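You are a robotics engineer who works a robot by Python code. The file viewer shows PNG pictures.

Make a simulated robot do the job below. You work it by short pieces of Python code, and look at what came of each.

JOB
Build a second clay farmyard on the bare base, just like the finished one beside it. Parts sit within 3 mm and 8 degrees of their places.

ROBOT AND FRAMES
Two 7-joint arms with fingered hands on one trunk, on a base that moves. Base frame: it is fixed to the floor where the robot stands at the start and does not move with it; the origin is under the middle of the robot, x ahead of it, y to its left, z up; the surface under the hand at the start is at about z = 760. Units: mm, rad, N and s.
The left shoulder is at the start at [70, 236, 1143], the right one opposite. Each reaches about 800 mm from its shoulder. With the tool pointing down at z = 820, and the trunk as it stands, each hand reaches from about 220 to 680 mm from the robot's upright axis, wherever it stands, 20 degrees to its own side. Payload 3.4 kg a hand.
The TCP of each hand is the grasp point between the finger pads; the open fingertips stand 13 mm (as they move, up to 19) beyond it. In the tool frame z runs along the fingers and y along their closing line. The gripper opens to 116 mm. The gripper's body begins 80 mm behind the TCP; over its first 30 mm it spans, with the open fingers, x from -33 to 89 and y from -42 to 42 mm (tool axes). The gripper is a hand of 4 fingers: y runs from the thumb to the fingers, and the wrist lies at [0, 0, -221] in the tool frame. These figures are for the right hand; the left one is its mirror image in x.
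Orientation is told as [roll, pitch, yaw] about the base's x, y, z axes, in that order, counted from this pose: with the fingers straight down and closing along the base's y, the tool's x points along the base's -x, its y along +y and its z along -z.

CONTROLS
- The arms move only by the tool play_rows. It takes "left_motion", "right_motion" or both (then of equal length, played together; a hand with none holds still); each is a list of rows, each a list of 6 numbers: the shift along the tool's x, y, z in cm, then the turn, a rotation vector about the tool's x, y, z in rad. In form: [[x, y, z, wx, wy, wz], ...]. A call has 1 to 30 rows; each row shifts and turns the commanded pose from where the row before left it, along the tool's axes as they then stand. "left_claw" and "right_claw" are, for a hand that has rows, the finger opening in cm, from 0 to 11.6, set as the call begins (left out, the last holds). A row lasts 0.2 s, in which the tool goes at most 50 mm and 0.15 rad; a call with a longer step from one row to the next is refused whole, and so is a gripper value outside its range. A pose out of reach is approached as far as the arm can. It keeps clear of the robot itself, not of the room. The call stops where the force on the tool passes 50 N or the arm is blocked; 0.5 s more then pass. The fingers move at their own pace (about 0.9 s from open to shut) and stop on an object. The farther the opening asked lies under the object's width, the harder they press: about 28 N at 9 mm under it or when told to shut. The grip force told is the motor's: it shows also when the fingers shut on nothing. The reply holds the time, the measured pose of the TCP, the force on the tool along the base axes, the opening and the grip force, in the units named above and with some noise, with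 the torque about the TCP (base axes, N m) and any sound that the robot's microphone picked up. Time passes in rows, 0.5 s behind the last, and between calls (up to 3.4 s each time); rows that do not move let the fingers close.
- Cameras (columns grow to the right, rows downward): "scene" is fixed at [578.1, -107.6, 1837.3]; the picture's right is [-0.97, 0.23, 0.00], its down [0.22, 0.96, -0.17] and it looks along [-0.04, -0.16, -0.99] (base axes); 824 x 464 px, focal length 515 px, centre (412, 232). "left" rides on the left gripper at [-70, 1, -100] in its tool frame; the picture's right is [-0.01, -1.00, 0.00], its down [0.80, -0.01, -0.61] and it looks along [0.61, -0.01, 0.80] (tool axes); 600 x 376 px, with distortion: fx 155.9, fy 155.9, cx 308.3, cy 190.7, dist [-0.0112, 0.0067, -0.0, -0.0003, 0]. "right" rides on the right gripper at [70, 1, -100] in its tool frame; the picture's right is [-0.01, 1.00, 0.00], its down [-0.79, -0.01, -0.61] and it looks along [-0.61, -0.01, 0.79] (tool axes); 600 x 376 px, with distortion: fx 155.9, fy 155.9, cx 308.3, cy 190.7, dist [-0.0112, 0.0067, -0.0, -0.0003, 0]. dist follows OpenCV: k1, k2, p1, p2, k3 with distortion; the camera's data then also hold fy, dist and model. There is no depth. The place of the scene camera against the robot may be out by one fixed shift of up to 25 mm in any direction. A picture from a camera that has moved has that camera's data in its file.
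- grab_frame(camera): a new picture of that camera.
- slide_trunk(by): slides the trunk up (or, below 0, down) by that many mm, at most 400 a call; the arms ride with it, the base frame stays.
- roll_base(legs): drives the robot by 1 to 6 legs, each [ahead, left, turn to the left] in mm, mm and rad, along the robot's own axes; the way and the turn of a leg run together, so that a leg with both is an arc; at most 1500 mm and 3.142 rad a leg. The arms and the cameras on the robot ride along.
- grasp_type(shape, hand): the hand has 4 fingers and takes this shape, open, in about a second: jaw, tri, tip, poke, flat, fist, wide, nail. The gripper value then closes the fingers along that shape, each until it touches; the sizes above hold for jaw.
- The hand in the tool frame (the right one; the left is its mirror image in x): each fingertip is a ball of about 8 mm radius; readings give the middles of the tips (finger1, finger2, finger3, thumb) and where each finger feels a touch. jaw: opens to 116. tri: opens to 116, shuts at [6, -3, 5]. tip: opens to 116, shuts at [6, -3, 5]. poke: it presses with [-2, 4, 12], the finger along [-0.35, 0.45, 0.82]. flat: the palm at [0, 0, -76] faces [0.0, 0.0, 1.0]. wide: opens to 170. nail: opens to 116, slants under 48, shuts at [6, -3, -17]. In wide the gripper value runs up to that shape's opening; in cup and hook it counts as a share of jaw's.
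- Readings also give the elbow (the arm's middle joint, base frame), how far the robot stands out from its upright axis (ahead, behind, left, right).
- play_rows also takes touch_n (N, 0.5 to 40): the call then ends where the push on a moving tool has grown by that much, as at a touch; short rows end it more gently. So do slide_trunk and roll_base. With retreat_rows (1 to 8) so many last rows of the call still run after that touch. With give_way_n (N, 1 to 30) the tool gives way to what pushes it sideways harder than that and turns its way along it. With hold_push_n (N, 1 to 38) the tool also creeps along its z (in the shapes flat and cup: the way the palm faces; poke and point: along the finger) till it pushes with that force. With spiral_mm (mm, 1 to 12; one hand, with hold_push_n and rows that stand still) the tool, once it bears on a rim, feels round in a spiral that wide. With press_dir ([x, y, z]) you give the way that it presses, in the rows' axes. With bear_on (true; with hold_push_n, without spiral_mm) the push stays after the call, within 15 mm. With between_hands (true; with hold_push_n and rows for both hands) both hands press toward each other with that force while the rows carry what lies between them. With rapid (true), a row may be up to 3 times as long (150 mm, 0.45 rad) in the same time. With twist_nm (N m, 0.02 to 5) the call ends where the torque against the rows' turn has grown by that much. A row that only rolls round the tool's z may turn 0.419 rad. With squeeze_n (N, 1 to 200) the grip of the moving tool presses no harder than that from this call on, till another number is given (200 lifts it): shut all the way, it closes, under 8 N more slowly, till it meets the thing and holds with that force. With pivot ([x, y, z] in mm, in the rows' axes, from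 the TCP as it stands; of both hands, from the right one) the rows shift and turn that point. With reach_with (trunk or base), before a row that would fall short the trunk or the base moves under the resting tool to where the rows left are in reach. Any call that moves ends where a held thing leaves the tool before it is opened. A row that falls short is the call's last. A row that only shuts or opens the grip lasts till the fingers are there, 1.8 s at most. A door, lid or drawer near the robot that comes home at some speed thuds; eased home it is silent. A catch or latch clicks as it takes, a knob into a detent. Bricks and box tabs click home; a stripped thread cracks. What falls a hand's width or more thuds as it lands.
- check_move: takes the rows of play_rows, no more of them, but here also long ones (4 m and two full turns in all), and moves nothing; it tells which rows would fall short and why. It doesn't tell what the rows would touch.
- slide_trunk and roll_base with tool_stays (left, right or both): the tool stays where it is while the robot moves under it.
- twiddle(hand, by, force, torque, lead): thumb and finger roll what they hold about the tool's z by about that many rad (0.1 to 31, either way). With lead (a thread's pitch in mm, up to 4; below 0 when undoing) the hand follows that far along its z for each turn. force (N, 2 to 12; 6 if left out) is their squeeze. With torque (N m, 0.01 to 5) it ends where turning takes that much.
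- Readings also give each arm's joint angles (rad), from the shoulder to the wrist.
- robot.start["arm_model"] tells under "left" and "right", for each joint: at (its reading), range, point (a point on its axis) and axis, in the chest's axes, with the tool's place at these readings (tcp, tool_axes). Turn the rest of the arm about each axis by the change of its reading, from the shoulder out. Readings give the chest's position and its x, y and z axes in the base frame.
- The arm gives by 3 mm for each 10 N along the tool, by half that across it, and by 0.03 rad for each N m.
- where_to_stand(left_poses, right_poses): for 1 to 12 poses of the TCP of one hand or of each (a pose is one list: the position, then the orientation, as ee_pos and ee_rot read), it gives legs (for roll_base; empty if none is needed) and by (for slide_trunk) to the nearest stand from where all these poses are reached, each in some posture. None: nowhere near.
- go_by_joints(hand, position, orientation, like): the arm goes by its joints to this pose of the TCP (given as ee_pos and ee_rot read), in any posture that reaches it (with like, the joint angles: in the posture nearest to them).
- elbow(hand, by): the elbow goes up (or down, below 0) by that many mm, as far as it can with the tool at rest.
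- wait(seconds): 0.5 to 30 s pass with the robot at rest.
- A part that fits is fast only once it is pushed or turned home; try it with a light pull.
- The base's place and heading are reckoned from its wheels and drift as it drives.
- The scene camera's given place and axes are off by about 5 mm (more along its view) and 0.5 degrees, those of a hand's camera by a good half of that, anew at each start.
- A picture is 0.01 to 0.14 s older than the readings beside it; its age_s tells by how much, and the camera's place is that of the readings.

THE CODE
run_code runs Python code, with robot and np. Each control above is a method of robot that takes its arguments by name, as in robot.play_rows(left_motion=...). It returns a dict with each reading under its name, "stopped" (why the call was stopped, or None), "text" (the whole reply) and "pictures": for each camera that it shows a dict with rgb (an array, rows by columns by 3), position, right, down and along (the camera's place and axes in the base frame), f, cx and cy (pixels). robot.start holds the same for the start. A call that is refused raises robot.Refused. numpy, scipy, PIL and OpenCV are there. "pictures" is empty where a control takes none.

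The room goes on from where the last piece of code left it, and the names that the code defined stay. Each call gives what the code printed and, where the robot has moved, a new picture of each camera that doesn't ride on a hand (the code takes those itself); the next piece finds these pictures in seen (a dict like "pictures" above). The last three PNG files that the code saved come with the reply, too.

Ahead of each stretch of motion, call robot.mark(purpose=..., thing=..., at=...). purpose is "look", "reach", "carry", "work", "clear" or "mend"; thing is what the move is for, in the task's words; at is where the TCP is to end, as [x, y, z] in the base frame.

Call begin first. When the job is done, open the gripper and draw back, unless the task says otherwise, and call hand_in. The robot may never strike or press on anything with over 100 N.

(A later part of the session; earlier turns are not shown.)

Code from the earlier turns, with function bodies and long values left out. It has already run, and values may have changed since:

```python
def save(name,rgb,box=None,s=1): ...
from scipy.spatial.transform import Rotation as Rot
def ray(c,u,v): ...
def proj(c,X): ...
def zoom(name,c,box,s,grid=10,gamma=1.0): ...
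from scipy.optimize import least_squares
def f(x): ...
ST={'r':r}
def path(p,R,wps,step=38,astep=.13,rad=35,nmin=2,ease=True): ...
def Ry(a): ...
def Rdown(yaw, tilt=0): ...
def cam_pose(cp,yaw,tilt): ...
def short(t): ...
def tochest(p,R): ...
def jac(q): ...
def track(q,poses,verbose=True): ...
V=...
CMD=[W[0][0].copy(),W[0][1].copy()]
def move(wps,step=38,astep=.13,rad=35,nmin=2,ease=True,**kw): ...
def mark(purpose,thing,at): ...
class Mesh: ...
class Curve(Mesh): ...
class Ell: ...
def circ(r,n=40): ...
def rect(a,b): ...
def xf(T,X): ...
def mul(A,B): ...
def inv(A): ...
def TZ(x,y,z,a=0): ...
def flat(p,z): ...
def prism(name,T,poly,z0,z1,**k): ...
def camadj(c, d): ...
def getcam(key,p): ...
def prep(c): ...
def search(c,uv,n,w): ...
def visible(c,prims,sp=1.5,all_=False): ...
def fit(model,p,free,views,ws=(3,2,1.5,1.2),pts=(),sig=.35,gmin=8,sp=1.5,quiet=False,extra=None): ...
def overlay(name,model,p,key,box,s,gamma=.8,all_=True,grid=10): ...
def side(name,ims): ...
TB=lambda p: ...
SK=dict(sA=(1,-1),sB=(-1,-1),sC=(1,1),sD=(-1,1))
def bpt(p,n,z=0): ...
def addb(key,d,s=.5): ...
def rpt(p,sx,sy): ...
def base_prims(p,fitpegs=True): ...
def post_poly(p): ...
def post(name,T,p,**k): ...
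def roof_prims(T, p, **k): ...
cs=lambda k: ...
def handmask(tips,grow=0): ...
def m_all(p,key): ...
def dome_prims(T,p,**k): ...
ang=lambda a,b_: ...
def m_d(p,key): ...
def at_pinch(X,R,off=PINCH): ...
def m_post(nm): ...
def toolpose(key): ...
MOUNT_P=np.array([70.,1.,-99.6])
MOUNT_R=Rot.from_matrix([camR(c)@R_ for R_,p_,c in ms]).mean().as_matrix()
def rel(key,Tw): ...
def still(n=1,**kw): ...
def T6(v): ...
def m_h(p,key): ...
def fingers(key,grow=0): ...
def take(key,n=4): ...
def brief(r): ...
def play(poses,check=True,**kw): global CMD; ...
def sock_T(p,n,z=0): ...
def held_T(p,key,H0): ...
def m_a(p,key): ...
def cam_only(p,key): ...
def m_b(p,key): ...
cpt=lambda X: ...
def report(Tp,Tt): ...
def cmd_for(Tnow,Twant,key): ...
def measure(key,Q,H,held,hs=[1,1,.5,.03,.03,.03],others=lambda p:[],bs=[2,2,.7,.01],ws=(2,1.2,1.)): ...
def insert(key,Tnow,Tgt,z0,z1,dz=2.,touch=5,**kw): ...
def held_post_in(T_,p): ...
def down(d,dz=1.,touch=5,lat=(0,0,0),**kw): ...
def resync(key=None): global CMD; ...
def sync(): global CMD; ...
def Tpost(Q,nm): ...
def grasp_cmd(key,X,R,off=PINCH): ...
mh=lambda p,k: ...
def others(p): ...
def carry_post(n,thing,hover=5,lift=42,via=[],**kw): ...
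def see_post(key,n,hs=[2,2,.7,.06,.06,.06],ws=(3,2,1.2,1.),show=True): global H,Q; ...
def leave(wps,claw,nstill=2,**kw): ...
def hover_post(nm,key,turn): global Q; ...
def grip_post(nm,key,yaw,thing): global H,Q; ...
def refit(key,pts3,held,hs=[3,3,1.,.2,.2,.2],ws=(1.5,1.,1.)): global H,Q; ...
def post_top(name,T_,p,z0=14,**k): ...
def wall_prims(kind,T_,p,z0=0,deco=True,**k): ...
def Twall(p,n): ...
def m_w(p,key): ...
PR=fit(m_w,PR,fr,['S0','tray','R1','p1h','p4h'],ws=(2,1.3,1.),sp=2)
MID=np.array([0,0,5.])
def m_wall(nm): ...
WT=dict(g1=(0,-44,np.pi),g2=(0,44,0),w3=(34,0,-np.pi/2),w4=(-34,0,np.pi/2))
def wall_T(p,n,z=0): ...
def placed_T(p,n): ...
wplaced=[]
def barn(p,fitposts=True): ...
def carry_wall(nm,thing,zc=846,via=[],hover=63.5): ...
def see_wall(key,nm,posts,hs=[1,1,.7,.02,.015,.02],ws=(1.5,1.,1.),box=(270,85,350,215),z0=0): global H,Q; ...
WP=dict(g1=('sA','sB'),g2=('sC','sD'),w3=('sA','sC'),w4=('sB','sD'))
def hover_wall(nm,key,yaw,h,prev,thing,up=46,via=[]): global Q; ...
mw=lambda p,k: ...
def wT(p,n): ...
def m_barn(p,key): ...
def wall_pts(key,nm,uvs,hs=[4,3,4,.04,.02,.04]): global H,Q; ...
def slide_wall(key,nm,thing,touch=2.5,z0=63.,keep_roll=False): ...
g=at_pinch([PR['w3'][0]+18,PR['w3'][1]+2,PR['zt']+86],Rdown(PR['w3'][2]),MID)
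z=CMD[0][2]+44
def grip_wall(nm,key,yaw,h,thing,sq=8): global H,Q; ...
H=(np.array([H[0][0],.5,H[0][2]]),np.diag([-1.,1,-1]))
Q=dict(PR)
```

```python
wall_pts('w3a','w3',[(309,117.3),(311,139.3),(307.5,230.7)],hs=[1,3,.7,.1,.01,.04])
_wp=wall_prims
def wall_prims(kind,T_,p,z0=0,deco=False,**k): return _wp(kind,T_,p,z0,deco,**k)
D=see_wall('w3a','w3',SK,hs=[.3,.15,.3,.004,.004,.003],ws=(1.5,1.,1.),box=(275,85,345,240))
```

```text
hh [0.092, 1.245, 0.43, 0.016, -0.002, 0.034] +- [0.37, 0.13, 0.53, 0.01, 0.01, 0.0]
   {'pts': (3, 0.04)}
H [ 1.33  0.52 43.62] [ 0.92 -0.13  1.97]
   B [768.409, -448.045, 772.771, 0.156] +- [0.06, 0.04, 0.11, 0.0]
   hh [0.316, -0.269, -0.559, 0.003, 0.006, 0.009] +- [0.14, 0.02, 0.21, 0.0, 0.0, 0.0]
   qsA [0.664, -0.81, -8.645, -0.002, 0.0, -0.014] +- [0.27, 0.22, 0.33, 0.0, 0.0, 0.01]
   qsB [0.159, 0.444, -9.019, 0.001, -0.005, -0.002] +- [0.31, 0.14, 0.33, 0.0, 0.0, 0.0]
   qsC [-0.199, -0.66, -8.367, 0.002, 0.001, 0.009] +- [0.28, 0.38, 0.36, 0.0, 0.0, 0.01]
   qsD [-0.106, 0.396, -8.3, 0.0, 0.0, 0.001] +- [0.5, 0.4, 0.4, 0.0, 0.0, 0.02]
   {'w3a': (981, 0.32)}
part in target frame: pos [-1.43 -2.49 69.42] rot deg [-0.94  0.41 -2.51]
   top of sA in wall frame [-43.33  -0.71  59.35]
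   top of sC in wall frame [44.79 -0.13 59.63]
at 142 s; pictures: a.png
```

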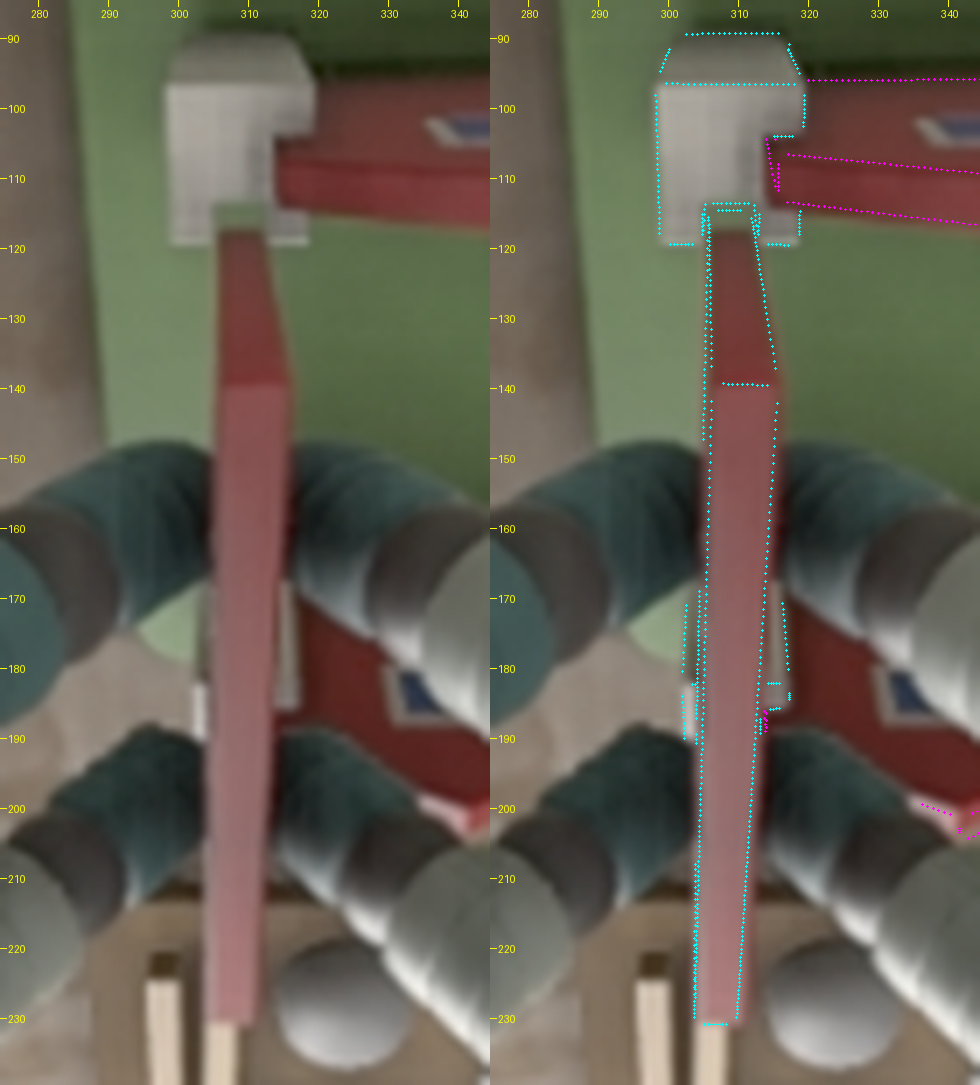

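```python
c=getcam('w3a',Q); Th=held_T(Q,'w3a',H)
print(proj(c,xf(Th,[[-39,0,0],[-39,0,60],[39,0,60]])),Q['lw'],Q['lh'],H[0])
Tp=placed_T(Q,'sA'); print(proj(c,xf(Tp,[[9-4.94,0,68],[9-4.94,0,12],[9,0,68]])))
overlay('a.png',lambda p,k:wall_prims('w3',held_T(p,k,H),p),Q,'w3a',(295,105,325,145),20)
```

```text
[[308.76 114.59]
 [310.96 139.45]
 [306.7  230.88]] 78.0 60.0 [ 1.86 -0.02 43.16]
[[308.74 113.47]
 [308.51 103.58]
 [308.7  119.32]]
at 142 s; pictures: a.png
```

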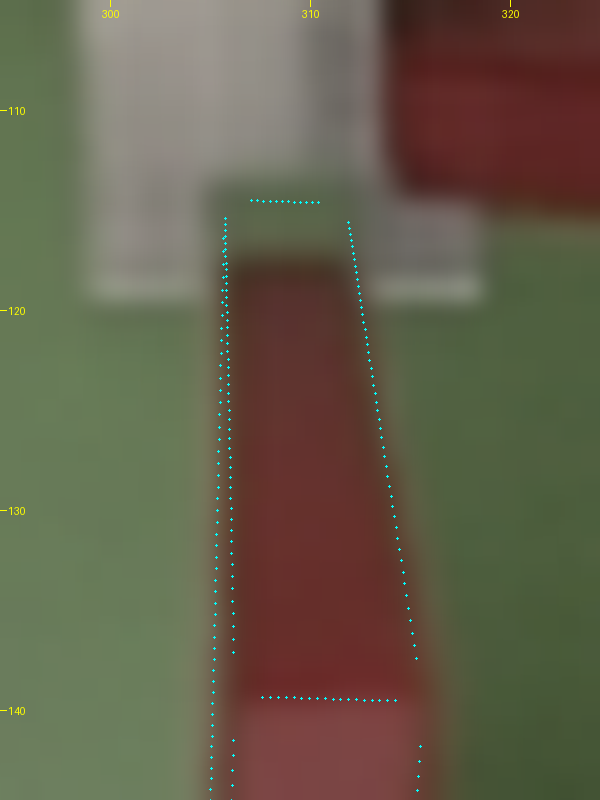

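```python
Q3=dict(PR); Q3['w3']=np.array([763.4,-73.3,1.698,.02])
pts=[((lambda p,X=x:xf(Twall(p,'w3'),X)),'w3h',np.array(uv,float),.3) for x,uv in [([-39,0,60],(324.7,122.3)),([39,2.5,60],(321.5,198.7))]]
Q3=fit(lambda p,k:[],Q3,dict(w3=[3,3,.02,.01],zt=3),[],ws=(1,),pts=pts)
print(proj(getcam('w3h',Q3),xf(Twall(Q3,'w3'),[[-39,0,0],[-39,0,8]])))
for key,uvs in (('w3g',[(311.3,139.3),(308.7,231)]),):
    pts=[((lambda p,X=x:xf(Twall(p,'w3'),X)),key,np.array(uv,float),.3) for x,uv in zip([[-39,0,60],[39,0,60]],uvs)]
    Q4=fit(lambda p,k:[],Q3,dict(w3=[3,3,.03,.01],zt=3),[],ws=(1,),pts=pts); print(proj(getcam(key,Q4),xf(Twall(Q4,'w3'),[[-39,0,0],[-39,0,8]])))
side('a.png',[zoom(None,V['w3h'],(308,98,336,130),16,grid=5,gamma=.45),zoom(None,V['w3g'],(296,106,324,144),16,grid=5,gamma=.45),zoom(None,V['g1h'],(296,104,324,138),16,grid=5,gamma=.5)])
```

```text
w3 [764.419, -73.227, 1.68, 0.021] +- [0.63, 0.34, 0.01, 0.01]
   zt 767.473 +- 0.76
   {'pts': (2, 0.03)}
[[321.34 108.25]
 [321.67 109.64]]
   w3 [761.746, -74.773, 1.676, 0.019] +- [0.6, 0.27, 0.0, 0.01]
   zt 769.572 +- 0.46
   {'pts': (2, 0.02)}
[[311.75 115.35]
 [311.71 117.49]]
at 142 s; pictures: a.png
```

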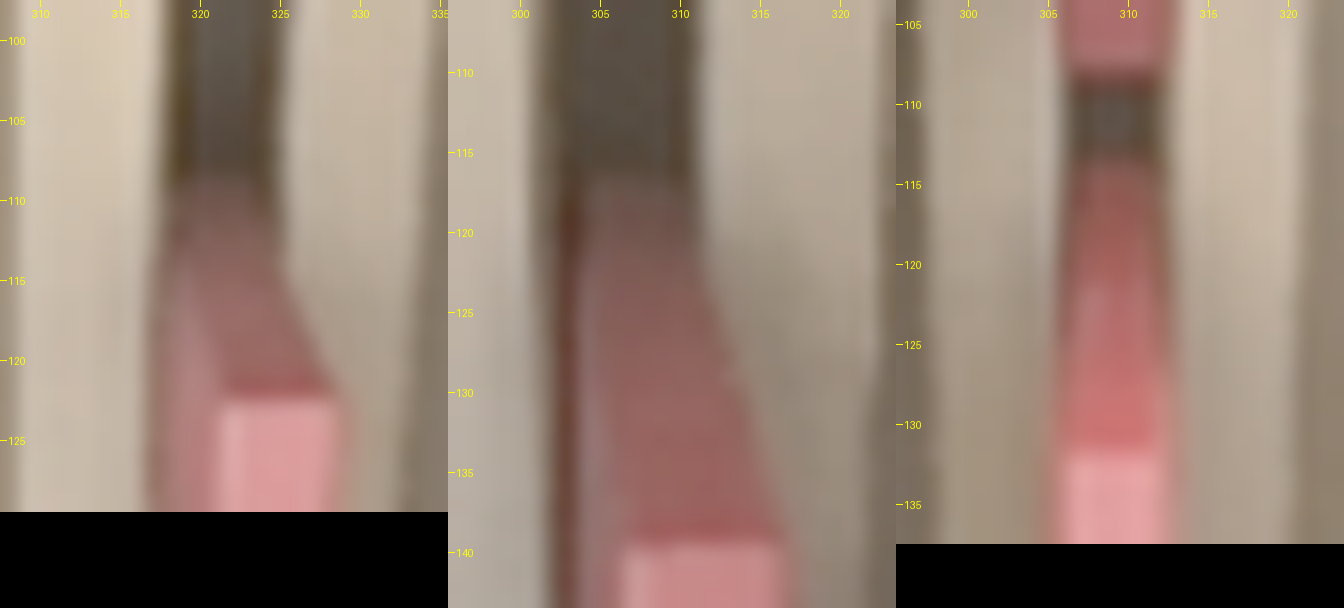

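```python
def wall_pts(key,nm,uvs,hs=[4,3,3,.1,.1,.1]):
    global Q,H
    s=np.sign((H[1].T@[1,0,0])[0])
    X=[[s*29,0,0],[s*29,0,70],[0,0,88],[-s*29,0,70]] if nm[0]=='g' else [[s*39,0,0],[s*39,0,60],[-s*39,0,60]]
    c=getcam(key,Q)
    def f(x):
        Th=held_T(dict(hh=x),key,H); return np.r_[((proj(c,xf(Th,X))-np.array(uvs))/.25).ravel(),x/np.array(hs)]
    s_=least_squares(f,np.zeros(6),x_scale=hs); Q['hh']=s_.x; print('res px',s_.fun[:-6]*.25)
    H=mul(inv(toolpose(key)),held_T(Q,key,H)); Q['hh']=np.zeros(6); print('H',H[0],np.degrees(Rot.from_matrix(H[1]@np.diag([s,-s,-1])).as_rotvec()))
wall_pts('w3a','w3',[(309,117.4),(311,139.3),(307.3,230.7)])
report(held_T(Q,'w3a',H),wall_T(Q,'w3'))
c=np.mean([xf(inv(wall_T(Q,'w3')),xf(placed_T(Q,n),[0,0,68])) for n in WP['w3']],0)
g=cmd_for(held_T(Q,'w3a',H),mul(wall_T(Q,'w3'),TZ(.8*c[0],.8*c[1],64)),'w3a'); mark('carry','window wall',g[0]); move([g],step=6,astep=.05,nmin=3)
take('w3b'); zoom('b.png',V['w3b'],(280,85,340,240),8,gamma=.7)
```

```text
res px [-0.   -0.02  0.    0.   -0.    0.03]
H [-1.05  0.39 45.32] [ 0.94 -1.54  2.17]
part in target frame: pos [ 1.48 -2.08 67.25] rot deg [-0.78 -1.33 -2.22]
t 142.8 pos [802.8, -441.6, 881.5] F [0.4, 0.1, -1.0] T [0.02, 0.03, 0.01] gap 0.0 grip 7.5 q [ 2.58  1.19  1.2   1.23  1.    1.14 -0.92]  
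w3b tool-cmd [ 1.08 -1.24 -0.12] [-4.9  -0.31  5.63] tips [[18.8, 10.2, 5.2], [-17.8, 10.0, 3.9], [-19.5, -7.8, 3.6], [19.3, -5.5, 4.6]] [[18.4, 4.2, 4.4], [-17.7, 4.8, 4.0], [-18.3, -2.1, 3.9], [17.6, -0.3, 4.9]]
at 143 s; pictures: scene, b.png
```

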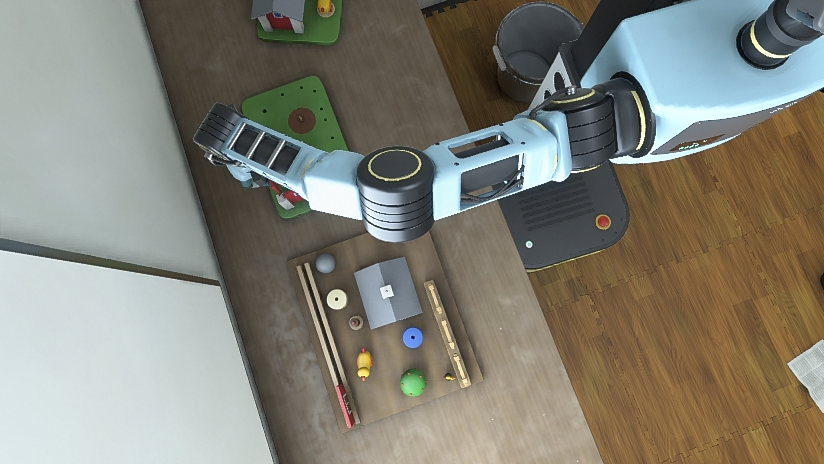

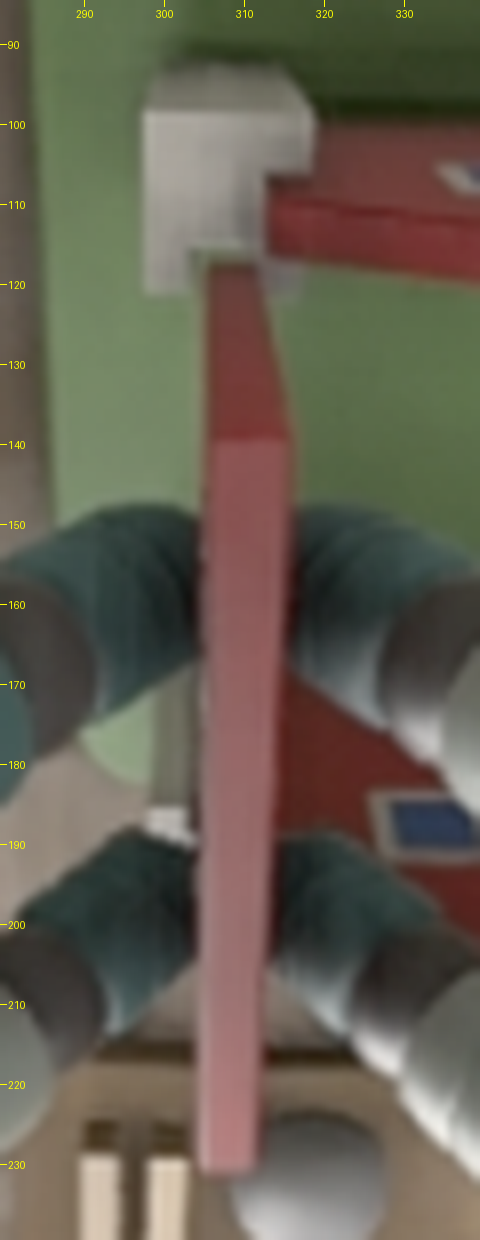

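```python
wall_pts('w3b','w3',[(308.6,117.4),(310.9,139.3),(307.9,231)],hs=[1,1,1,.03,.03,.03])
D=see_wall('w3b','w3',SK,hs=[.05,.1,.05,.002,.001,.002],ws=(1.5,1.,1.),box=(275,85,345,240))
if np.abs(D[0][:2]).max()<2.2 and D[0][2]>61:
    slide_wall('w3b','w3','window wall')
    take('w3c'); zoom('b.png',V['w3c'],(260,85,360,260),5,gamma=.7)
```

```text
res px [ 0.01  0.02  0.   -0.   -0.01 -0.02]
H [-1.04  0.33 45.04] [ 1.22 -1.6   1.75]
   B [768.672, -449.036, 772.071, 0.157] +- [0.06, 0.04, 0.11, 0.0]
   hh [0.002, -0.078, -0.036, 0.004, 0.001, 0.006] +- [0.0397, 0.0242, 0.0474, 0.0009, 0.0009, 0.0008]
   qsA [0.528, -0.837, -8.946, -0.005, 0.0, 0.0] +- [0.25, 0.22, 0.34, 0.0, 0.0, 0.01]
   qsB [0.084, 0.452, -9.469, 0.002, -0.008, 0.003] +- [0.31, 0.13, 0.33, 0.0, 0.0, 0.0]
   qsC [-0.585, -0.605, -8.424, 0.001, 0.006, 0.004] +- [0.23, 0.4, 0.37, 0.0, 0.0, 0.02]
   qsD [-0.106, 0.396, -8.3, 0.0, 0.0, 0.001] +- [0.6, 0.6, 0.4, 0.0, 0.0, 0.02]
   {'w3b': (977, 0.29)}
part in target frame: pos [ 0.32  0.46 63.1 ] rot deg [-0.65  0.03  0.37]
   top of sA in wall frame [-43.46  -0.49  59.05]
   top of sC in wall frame [44.7  -0.17 59.57]
t 148.1 pos [804.1, -441.8, 817.4] F [0.0, -0.5, 0.4] T [-0.03, -0.01, 0.0] gap 0.0 grip 7.8 q [ 2.59  1.33  1.3   1.14  0.97  1.03 -0.87] STOPPED stopped in row 23 (right hand): the force on the tool changed by as much as was asked; the commanded pose now lies on the row's line, as far along as the tool got {'stopped in row 23 (right hand)': "the force on the tool changed by as much as was asked; the commanded pose now lies on the row's line, as far along as the tool got"}
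   sync [1.08 0.15 3.74]
w3c tool-cmd [-0.43 -0.37  0.88] [-2.06 -1.69  3.28] tips [[18.8, 10.2, 5.2], [-17.8, 10.0, 3.9], [-19.6, -7.7, 4.3], [19.3, -5.5, 4.6]] [[19.4, 4.9, 4.9], [-17.4, 4.5, 3.9], [-18.6, -2.2, 4.2], [18.3, -1.2, 5.4]]
at 148 s; pictures: scene, a.png, b.png
```

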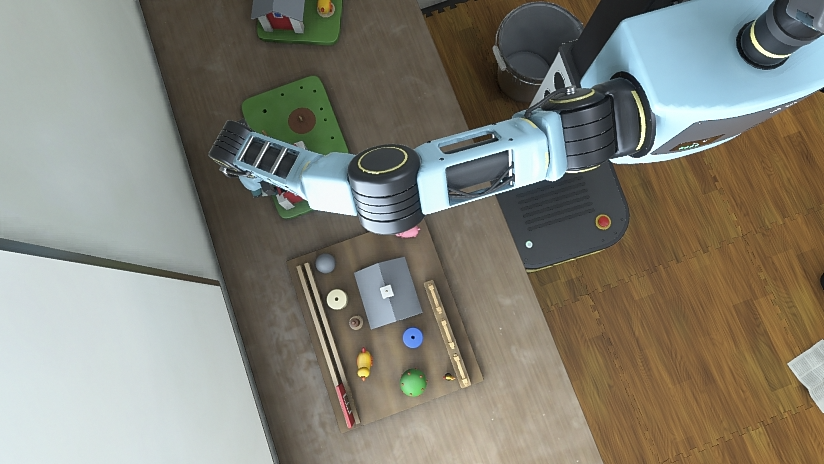

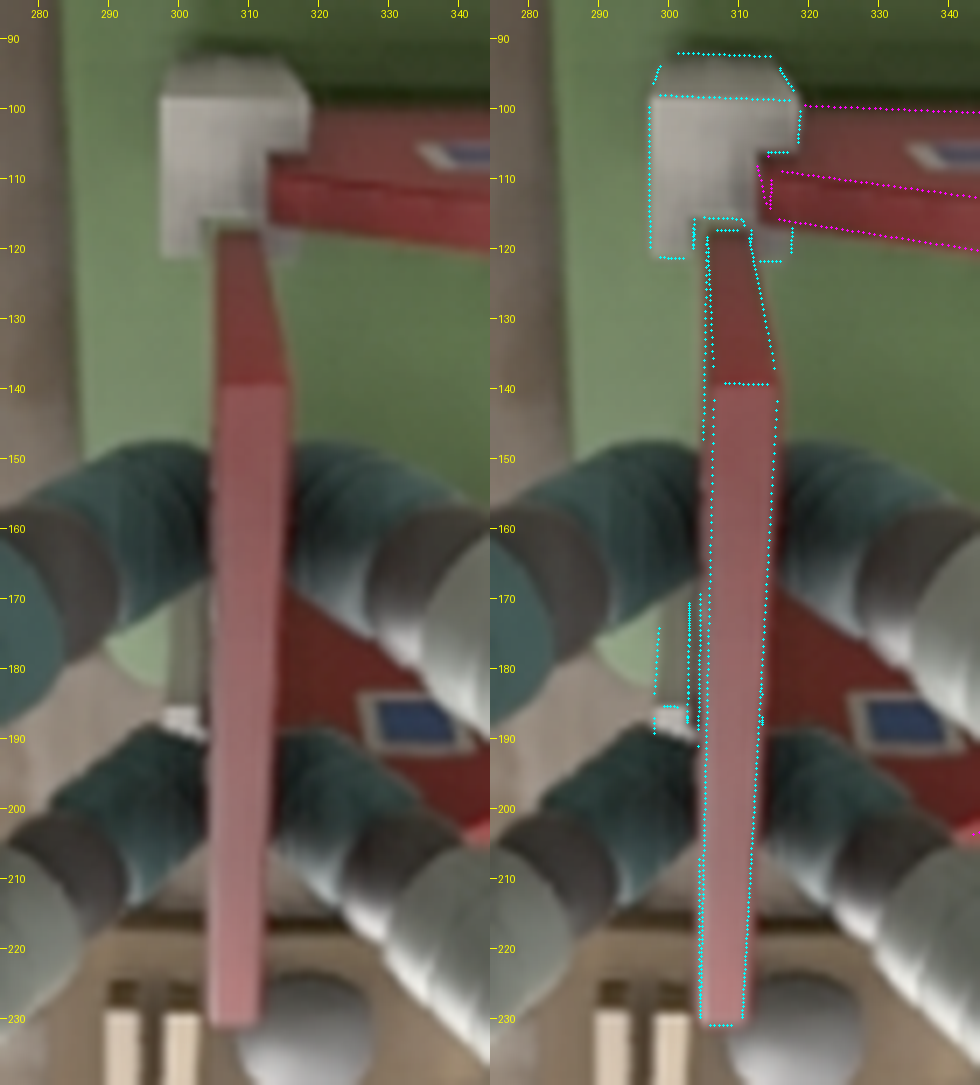

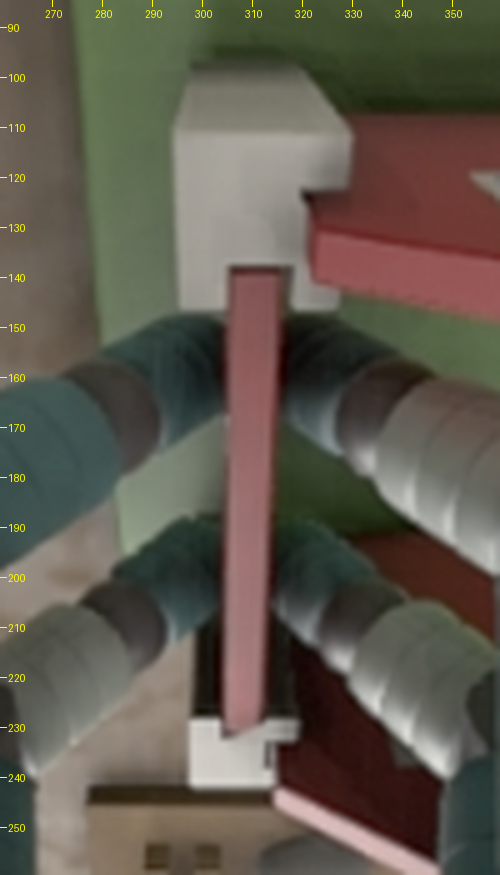

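```python
wplaced.append('w3')
for n in ('sA','sB','sC'): PR['q'+n]=np.r_[(PR['q'+n][:2]+Q['q'+n][:2])/2,-8.5,0,0,0]
g=at_pinch([PR['w4'][0],PR['w4'][1],PR['zt']+80],Rdown(PR['w4'][2]),MID)
mark('clear','window wall',CMD[0]+[0,0,75])
still(1,right_claw=2.0)
mark('reach','door wall',g[0]-[0,0,42])
move([(np.r_[CMD[0][:2],897],CMD[1]),(np.r_[g[0][0],g[0][1]-20,880],g[1]),g],rad=[14,24],step=42)
take('w4h')
Q=fit(m_wall('w4'),PR,{'w4':[2,2,.02,.01],'zt':.5},['w4h'],ws=(3,2,1.2,1.),sp=1)
side('a.png',[zoom(None,V['w4h'],(280,90,340,220),6,gamma=.8),overlay(None,m_wall('w4'),Q,'w4h',(280,90,340,220),6)])
```

```text
t 149.2 pos [803.6, -441.7, 816.9] F [0.02, -0.01, 0.24] T [-0.01, 0.0, 0.0] gap 21.7 grip 0.0 q [ 2.59  1.33  1.3   1.15  0.97  1.03 -0.87]  
t 152.8 pos [750.2, 14.7, 852.3] F [0.3, 0.0, 1.4] T [0.03, -0.01, -0.01] gap 21.6 grip 0.0 q [1.81 0.66 2.19 0.85 0.88 1.17 0.21]  
w4h tool-cmd [-3.58 -1.05 -1.74] [-3.63  1.38  6.69] tips [[19.1, 18.3, 3.9], [-18.7, 18.5, 5.1], [-19.0, -18.3, 4.9], [18.4, -18.1, 3.8]] None
   w4 [751.404, 16.546, 1.699, 0.026] +- [0.19, 0.15, 0.0, 0.0]
   zt 767.36 +- 0.35
   {'w4h': (201, 0.3)}
at 153 s; pictures: scene, a.png
```

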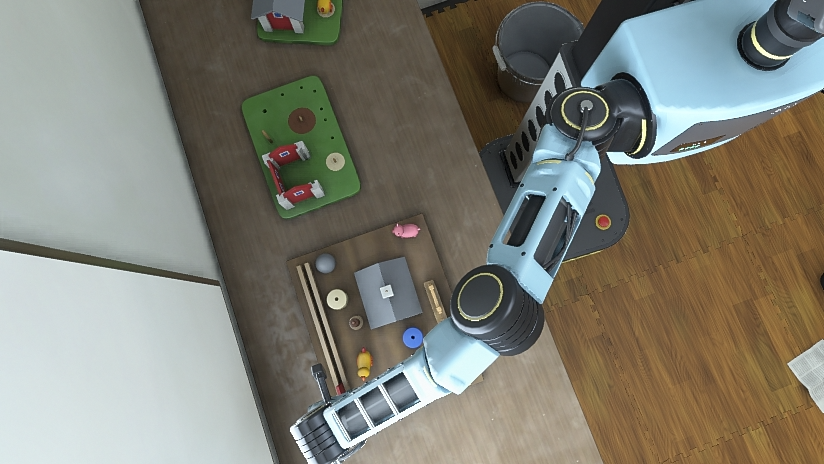

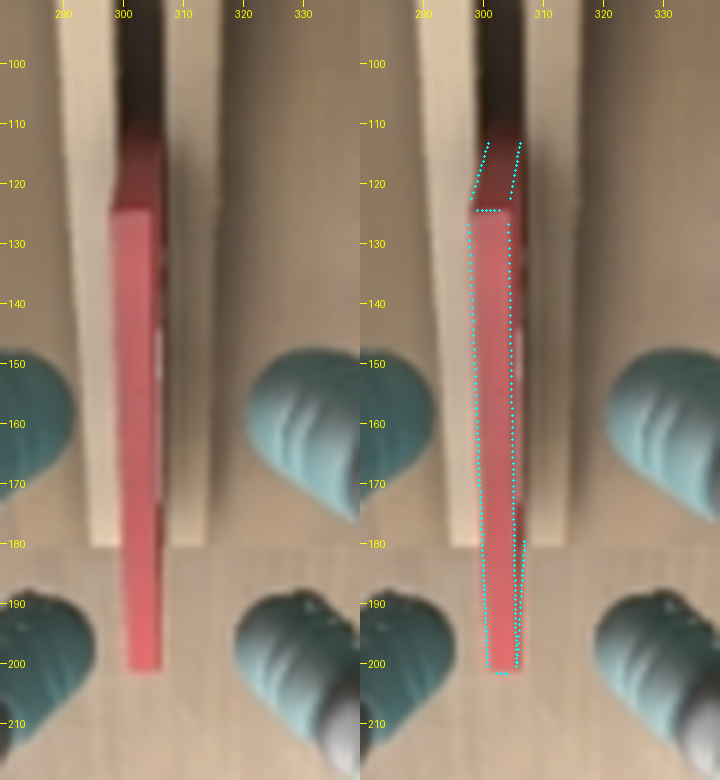

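```python
Q['w4'][3]=0.01
grip_wall('w4','w4h',Q['w4'][2],38,'door wall')
assert all(ST['r']['right_touch'])
H=(np.array([0,.5,44.]),np.diag([-1.,1,-1]))
sync()
carry_wall('w4','door wall',zc=860,hover=66)
take('w4a'); Q=dict(PR); Q['hh']=np.zeros(6)
zoom('b.png',V['w4a'],(275,85,340,240),8,gamma=.7)
```

```text
t 154.2 pos [753.9, 16.1, 808.4] F [0.1, 0.0, 0.2] T [-0.01, 0.01, 0.01] gap 21.6 grip 0.1 q [1.66 0.72 2.28 0.73 0.91 1.15 0.25]  
t 156.2 pos [753.8, 16.3, 808.3] F [0.04, -0.19, 0.03] T [0.0, 0.01, 0.01] gap 4.0 grip 7.8 q [1.66 0.72 2.28 0.73 0.92 1.15 0.25]  
w4g tool-cmd [-3.23 -1.59 -4.05] [-7.09  1.49  3.49] tips [[18.5, 9.0, 4.9], [-18.6, 7.4, 3.6], [-18.8, -9.2, 3.9], [18.8, -9.0, 4.2]] [[18.4, 2.7, 4.1], [-17.4, 2.8, 3.3], [-18.6, -4.2, 4.0], [18.7, -2.5, 3.8]]
   sync [-2.06 -0.47 -1.96]
t 161.0 pos [737.6, -453.0, 886.2] F [1.0, 0.5, -0.9] T [0.04, -0.01, 0.02] gap 3.6 grip 8.0 q [ 2.68  1.02  1.15  1.6   1.01  1.01 -1.1 ]  
w4a tool-cmd [ 2.55 -1.22  3.1 ] [-4.39  0.33  7.23] tips [[18.5, 9.0, 4.9], [-18.6, 7.4, 3.6], [-18.8, -9.2, 3.9], [18.8, -9.0, 4.2]] [[18.8, 2.8, 4.0], [-17.9, 2.2, 4.1], [-19.3, -3.7, 4.6], [19.1, -2.8, 3.2]]
at 161 s; pictures: scene, b.png
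```

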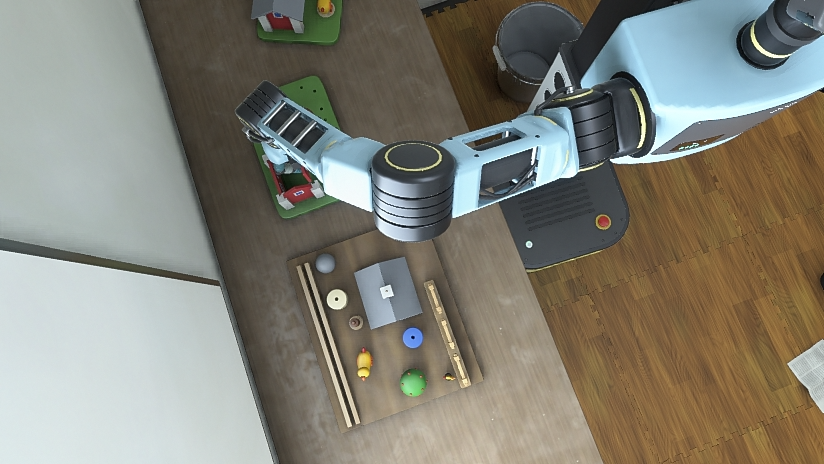

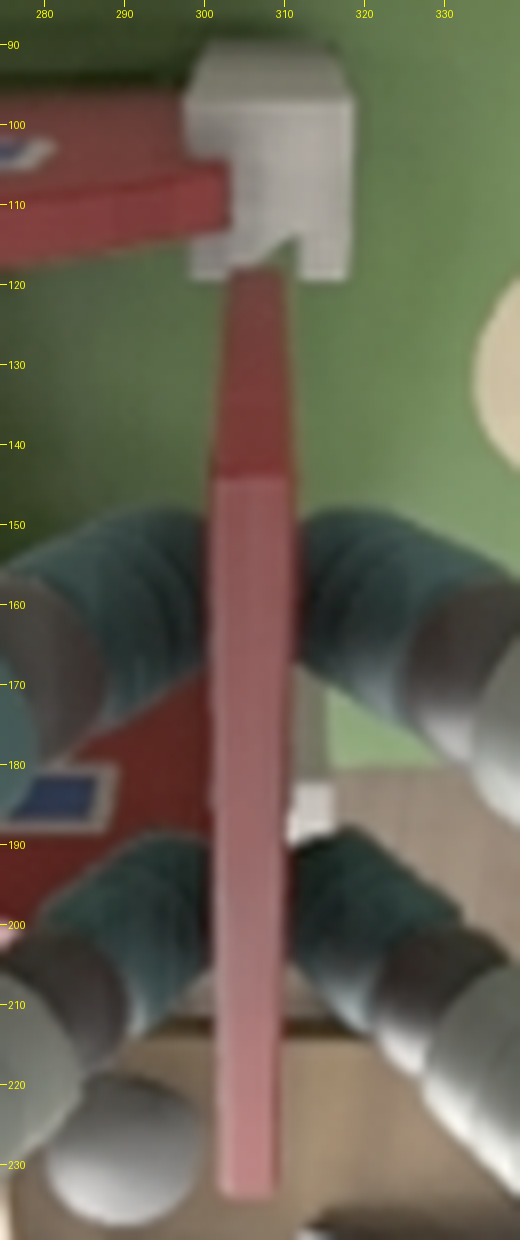

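```python
wall_pts('w4a','w4',[(306.4,118),(305.7,144),(305.4,234)])
D=see_wall('w4a','w4',SK,hs=[.05,.1,.05,.002,.001,.002],ws=(1.5,1.,1.),box=(275,85,345,240))
c=np.mean([xf(inv(wall_T(Q,'w4')),xf(placed_T(Q,n),[0,0,68])) for n in WP['w4']],0)
g=cmd_for(held_T(Q,'w4a',H),mul(wall_T(Q,'w4'),TZ(.8*c[0],.8*c[1],64)),'w4a'); move([g],step=6,astep=.05,nmin=3)
take('w4b'); D=see_wall('w4b','w4',SK,hs=[.1,.2,.1,.004,.002,.003],ws=(1.2,1.,1.),box=(275,85,345,240))
```

```text
res px [ 0.    0.01  0.   -0.    0.   -0.02]
H [-0.6  -1.16 41.8 ] [ 0.29 -0.13  1.18]
   B [770.353, -449.832, 773.86, 0.155] +- [0.06, 0.03, 0.15, 0.0]
   hh [-0.022, -0.049, -0.059, -0.002, 0.001, 0.004] +- [0.0411, 0.0326, 0.0474, 0.0014, 0.0009, 0.0008]
   qsA [0.597, -0.775, -9.146, 0.003, 0.001, 0.027] +- [0.15, 0.31, 0.33, 0.0, 0.0, 0.0]
   qsB [0.414, 0.415, -9.102, -0.003, -0.002, 0.006] +- [0.21, 0.26, 0.34, 0.0, 0.0, 0.01]
   qsC [-0.366, -0.394, -8.5, -0.0, -0.0, -0.0] +- [0.6, 0.6, 0.4, 0.01, 0.0, 0.02]
   qsD [-0.504, -0.195, -8.306, -0.003, -0.002, 0.006] +- [0.39, 0.24, 0.37, 0.0, 0.0, 0.02]
   {'w4a': (935, 0.28)}
part in target frame: pos [ 0.54 -2.38 70.78] rot deg [-0.11  0.14 -1.01]
   top of sB in wall frame [-43.4   -0.26  58.9 ]
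   top of sD in wall frame [44.63 -0.02 59.69]
t 162.0 pos [735.3, -453.9, 878.3] F [0.2, 0.2, -1.4] T [0.0, -0.01, 0.04] gap 3.6 grip 7.8 q [ 2.6   1.04  1.19  1.61  1.07  1.02 -1.14]  
w4b tool-cmd [2.05 0.58 2.19] [-9.31 -1.17  4.84] tips [[18.5, 9.0, 4.9], [-18.6, 7.4, 3.6], [-18.8, -9.2, 3.9], [18.8, -9.0, 4.2]] [[19.6, 3.7, 3.4], [-18.3, 1.7, 4.4], [-19.3, -4.5, 4.5], [18.3, -2.8, 4.1]]
   B [769.769, -448.425, 773.425, 0.153] +- [0.06, 0.03, 0.13, 0.0]
   hh [0.084, 0.133, -0.172, -0.004, 0.001, 0.002] +- [0.06, 0.04, 0.09, 0.0, 0.0, 0.0]
   qsA [0.935, -0.839, -9.981, 0.005, 0.001, 0.025] +- [0.14, 0.31, 0.32, 0.0, 0.0, 0.0]
   qsB [0.243, 0.522, -9.917, -0.004, 0.0, 0.014] +- [0.2, 0.25, 0.34, 0.0, 0.0, 0.01]
   qsC [-0.366, -0.394, -8.5, 0.0, -0.0, 0.0] +- [0.6, 0.6, 0.4, 0.0, 0.0, 0.02]
   qsD [-0.677, -0.131, -8.353, -0.003, -0.003, 0.008] +- [0.38, 0.25, 0.36, 0.0, 0.0, 0.02]
   {'w4b': (917, 0.25)}
part in target frame: pos [ 0.42 -0.02 63.68] rot deg [ 0.18  0.35 -0.1 ]
   top of sB in wall frame [-43.19  -0.26  58.08]
   top of sD in wall frame [44.85 -0.1  59.65]
at 162 s; pictures: scene, a.png
```

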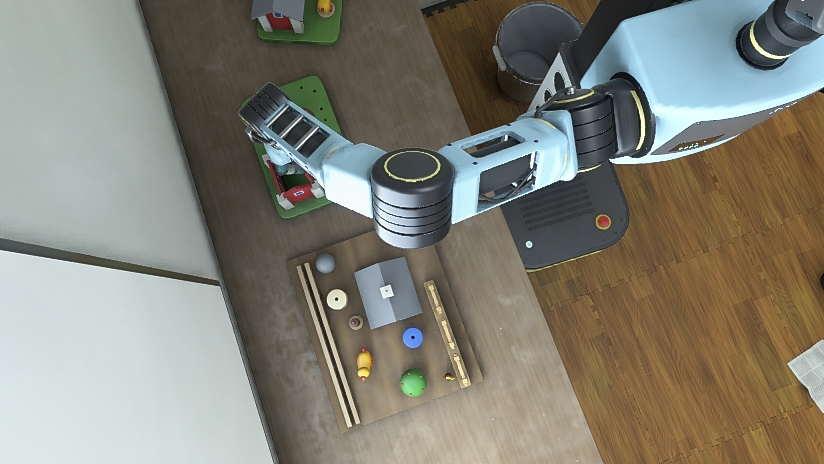

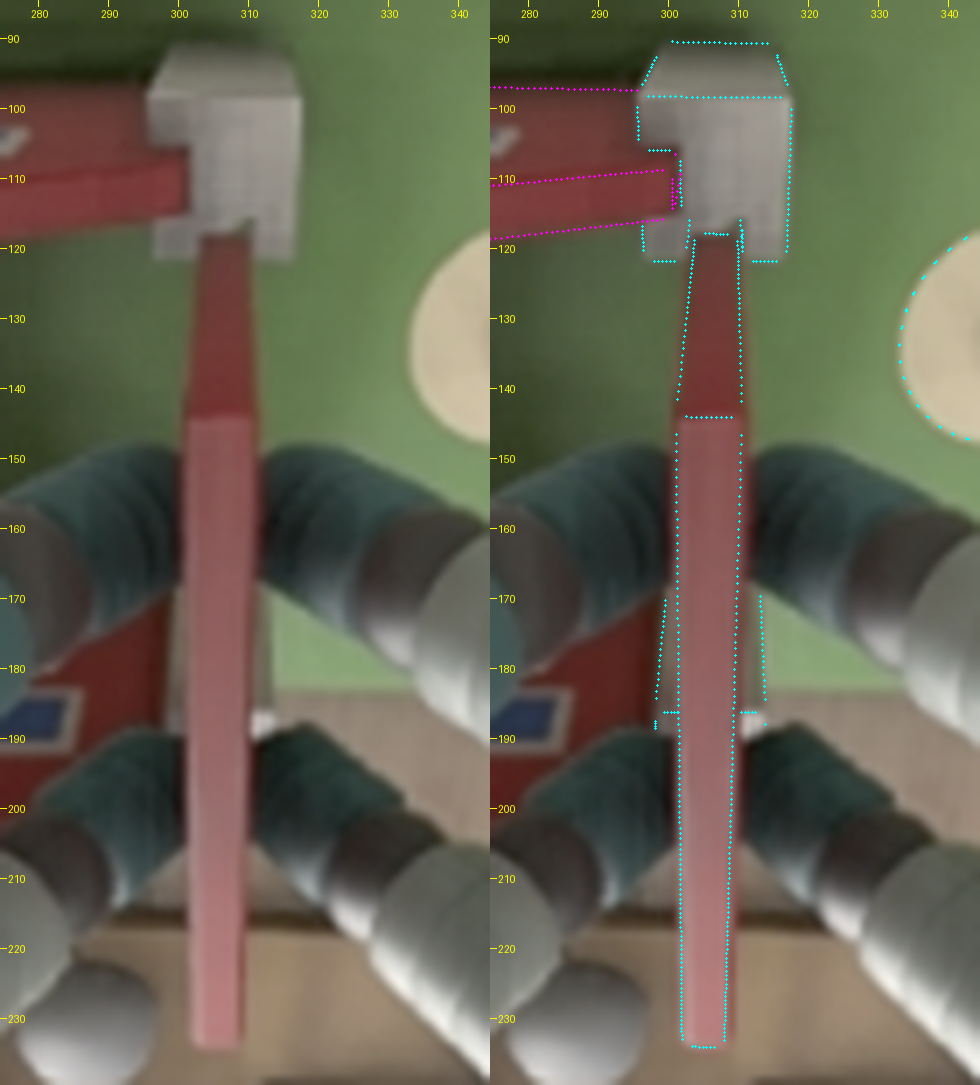

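```python
slide_wall('w4b','w4','door wall')
take('w4c'); save('r.png',V['w4c']['rgb'],None,2)
print(ST['r']['right_elbow'],ST['r']['chest position'])
```

```text
t 167.3 pos [736.4, -452.7, 814.2] F [-0.6, 0.1, -0.4] T [0.0, -0.02, -0.02] gap 4.0 grip 7.7 q [ 2.64  1.18  1.27  1.54  1.11  0.9  -1.15] STOPPED stopped in row 23 (right hand): the force on the tool changed by as much as was asked; the commanded pose now lies on the row's line, as far along as the tool got {'stopped in row 23 (right hand)': "the force on the tool changed by as much as was asked; the commanded pose now lies on the row's line, as far along as the tool got"}
   sync [2.   0.64 4.76]
w4c tool-cmd [0.27 0.32 0.38] [-6.07 -0.45  3.47] tips [[18.5, 9.0, 4.9], [-18.6, 7.4, 3.6], [-18.8, -9.2, 3.9], [19.3, -8.1, 4.0]] [[18.8, 2.9, 3.5], [-17.8, 2.6, 3.6], [-19.0, -3.6, 4.5], [18.5, -3.1, 4.5]]
[577.9, -269.1, 1217.7] [87.1, -402.9, 1142.9]
at 167 s; pictures: scene, r.png
```

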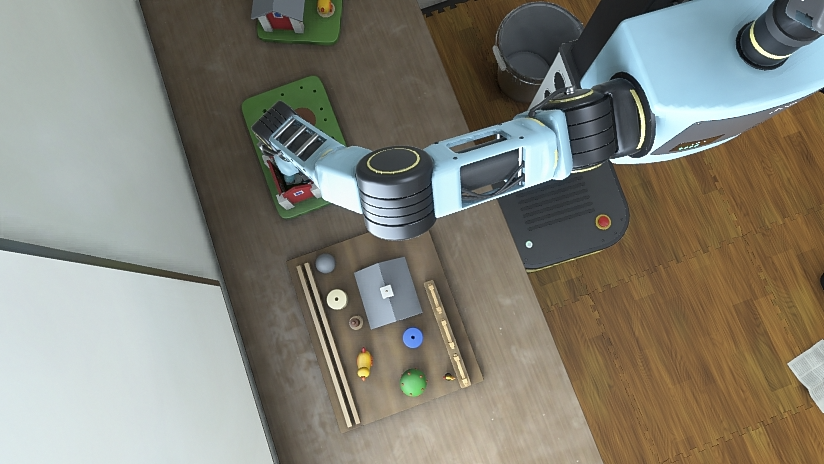

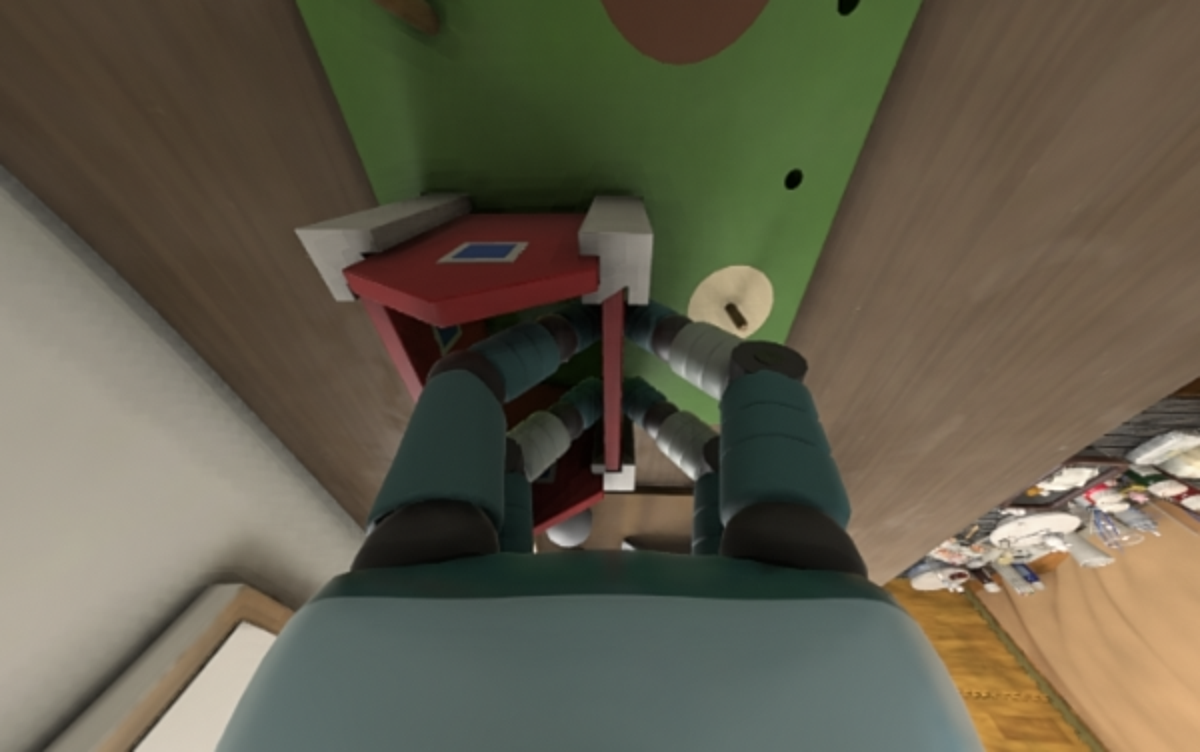

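```python
wplaced.append('w4')
cc=dict(V['base']); cc['position']=MOUNT_P; cc['right'],cc['down'],cc['along']=MOUNT_R; cc=camadj(cc,PR['he']); CT=cc
def onx(u,v,x=19): r_=ray(CT,u,v); o=CT['position']; t=(x-o[0])/r_[0]; return (o+r_*t)[1:],t
for n,(u,v,w) in dict(tipL=(272,158,20),j1L=(258,168,24),kL=(211,193,36),bL=(213,272,56),tipR=(341,158,20),j1R=(355,168,24),kR=(404,193,38),bR=(400,272,56)).items():
    yz,t=onx(u,v); print(n,yz,round(w/2*t/156*ray(CT,u,v)@CT['along'],1))
side('a.png',[zoom(None,V['p4h'],(255,0,325,115),8,gamma=.8),zoom(None,V['p4h'],(395,0,580,185),5,gamma=.8)])
side('b.png',[zoom(None,V['p2g0'],(270,0,380,120),6,gamma=.8),zoom(None,V['p3h'],(200,85,300,170),7,gamma=.8),zoom(None,V['g1h'],(100,140,170,195),9,gamma=.8)])
```

```text
tipL [-25.73   5.72] 7.4
j1L [-32.27  -9.22] 8.0
kL [-50.44 -35.9 ] 9.5
bL [-29.29 -76.96] 9.0
tipR [25.25  5.06] 7.3
j1R [32.01 -9.93] 7.9
kR [ 51.41 -36.65] 9.9
bR [ 30.55 -77.07] 8.9
at 167 s; pictures: a.png, b.png
```

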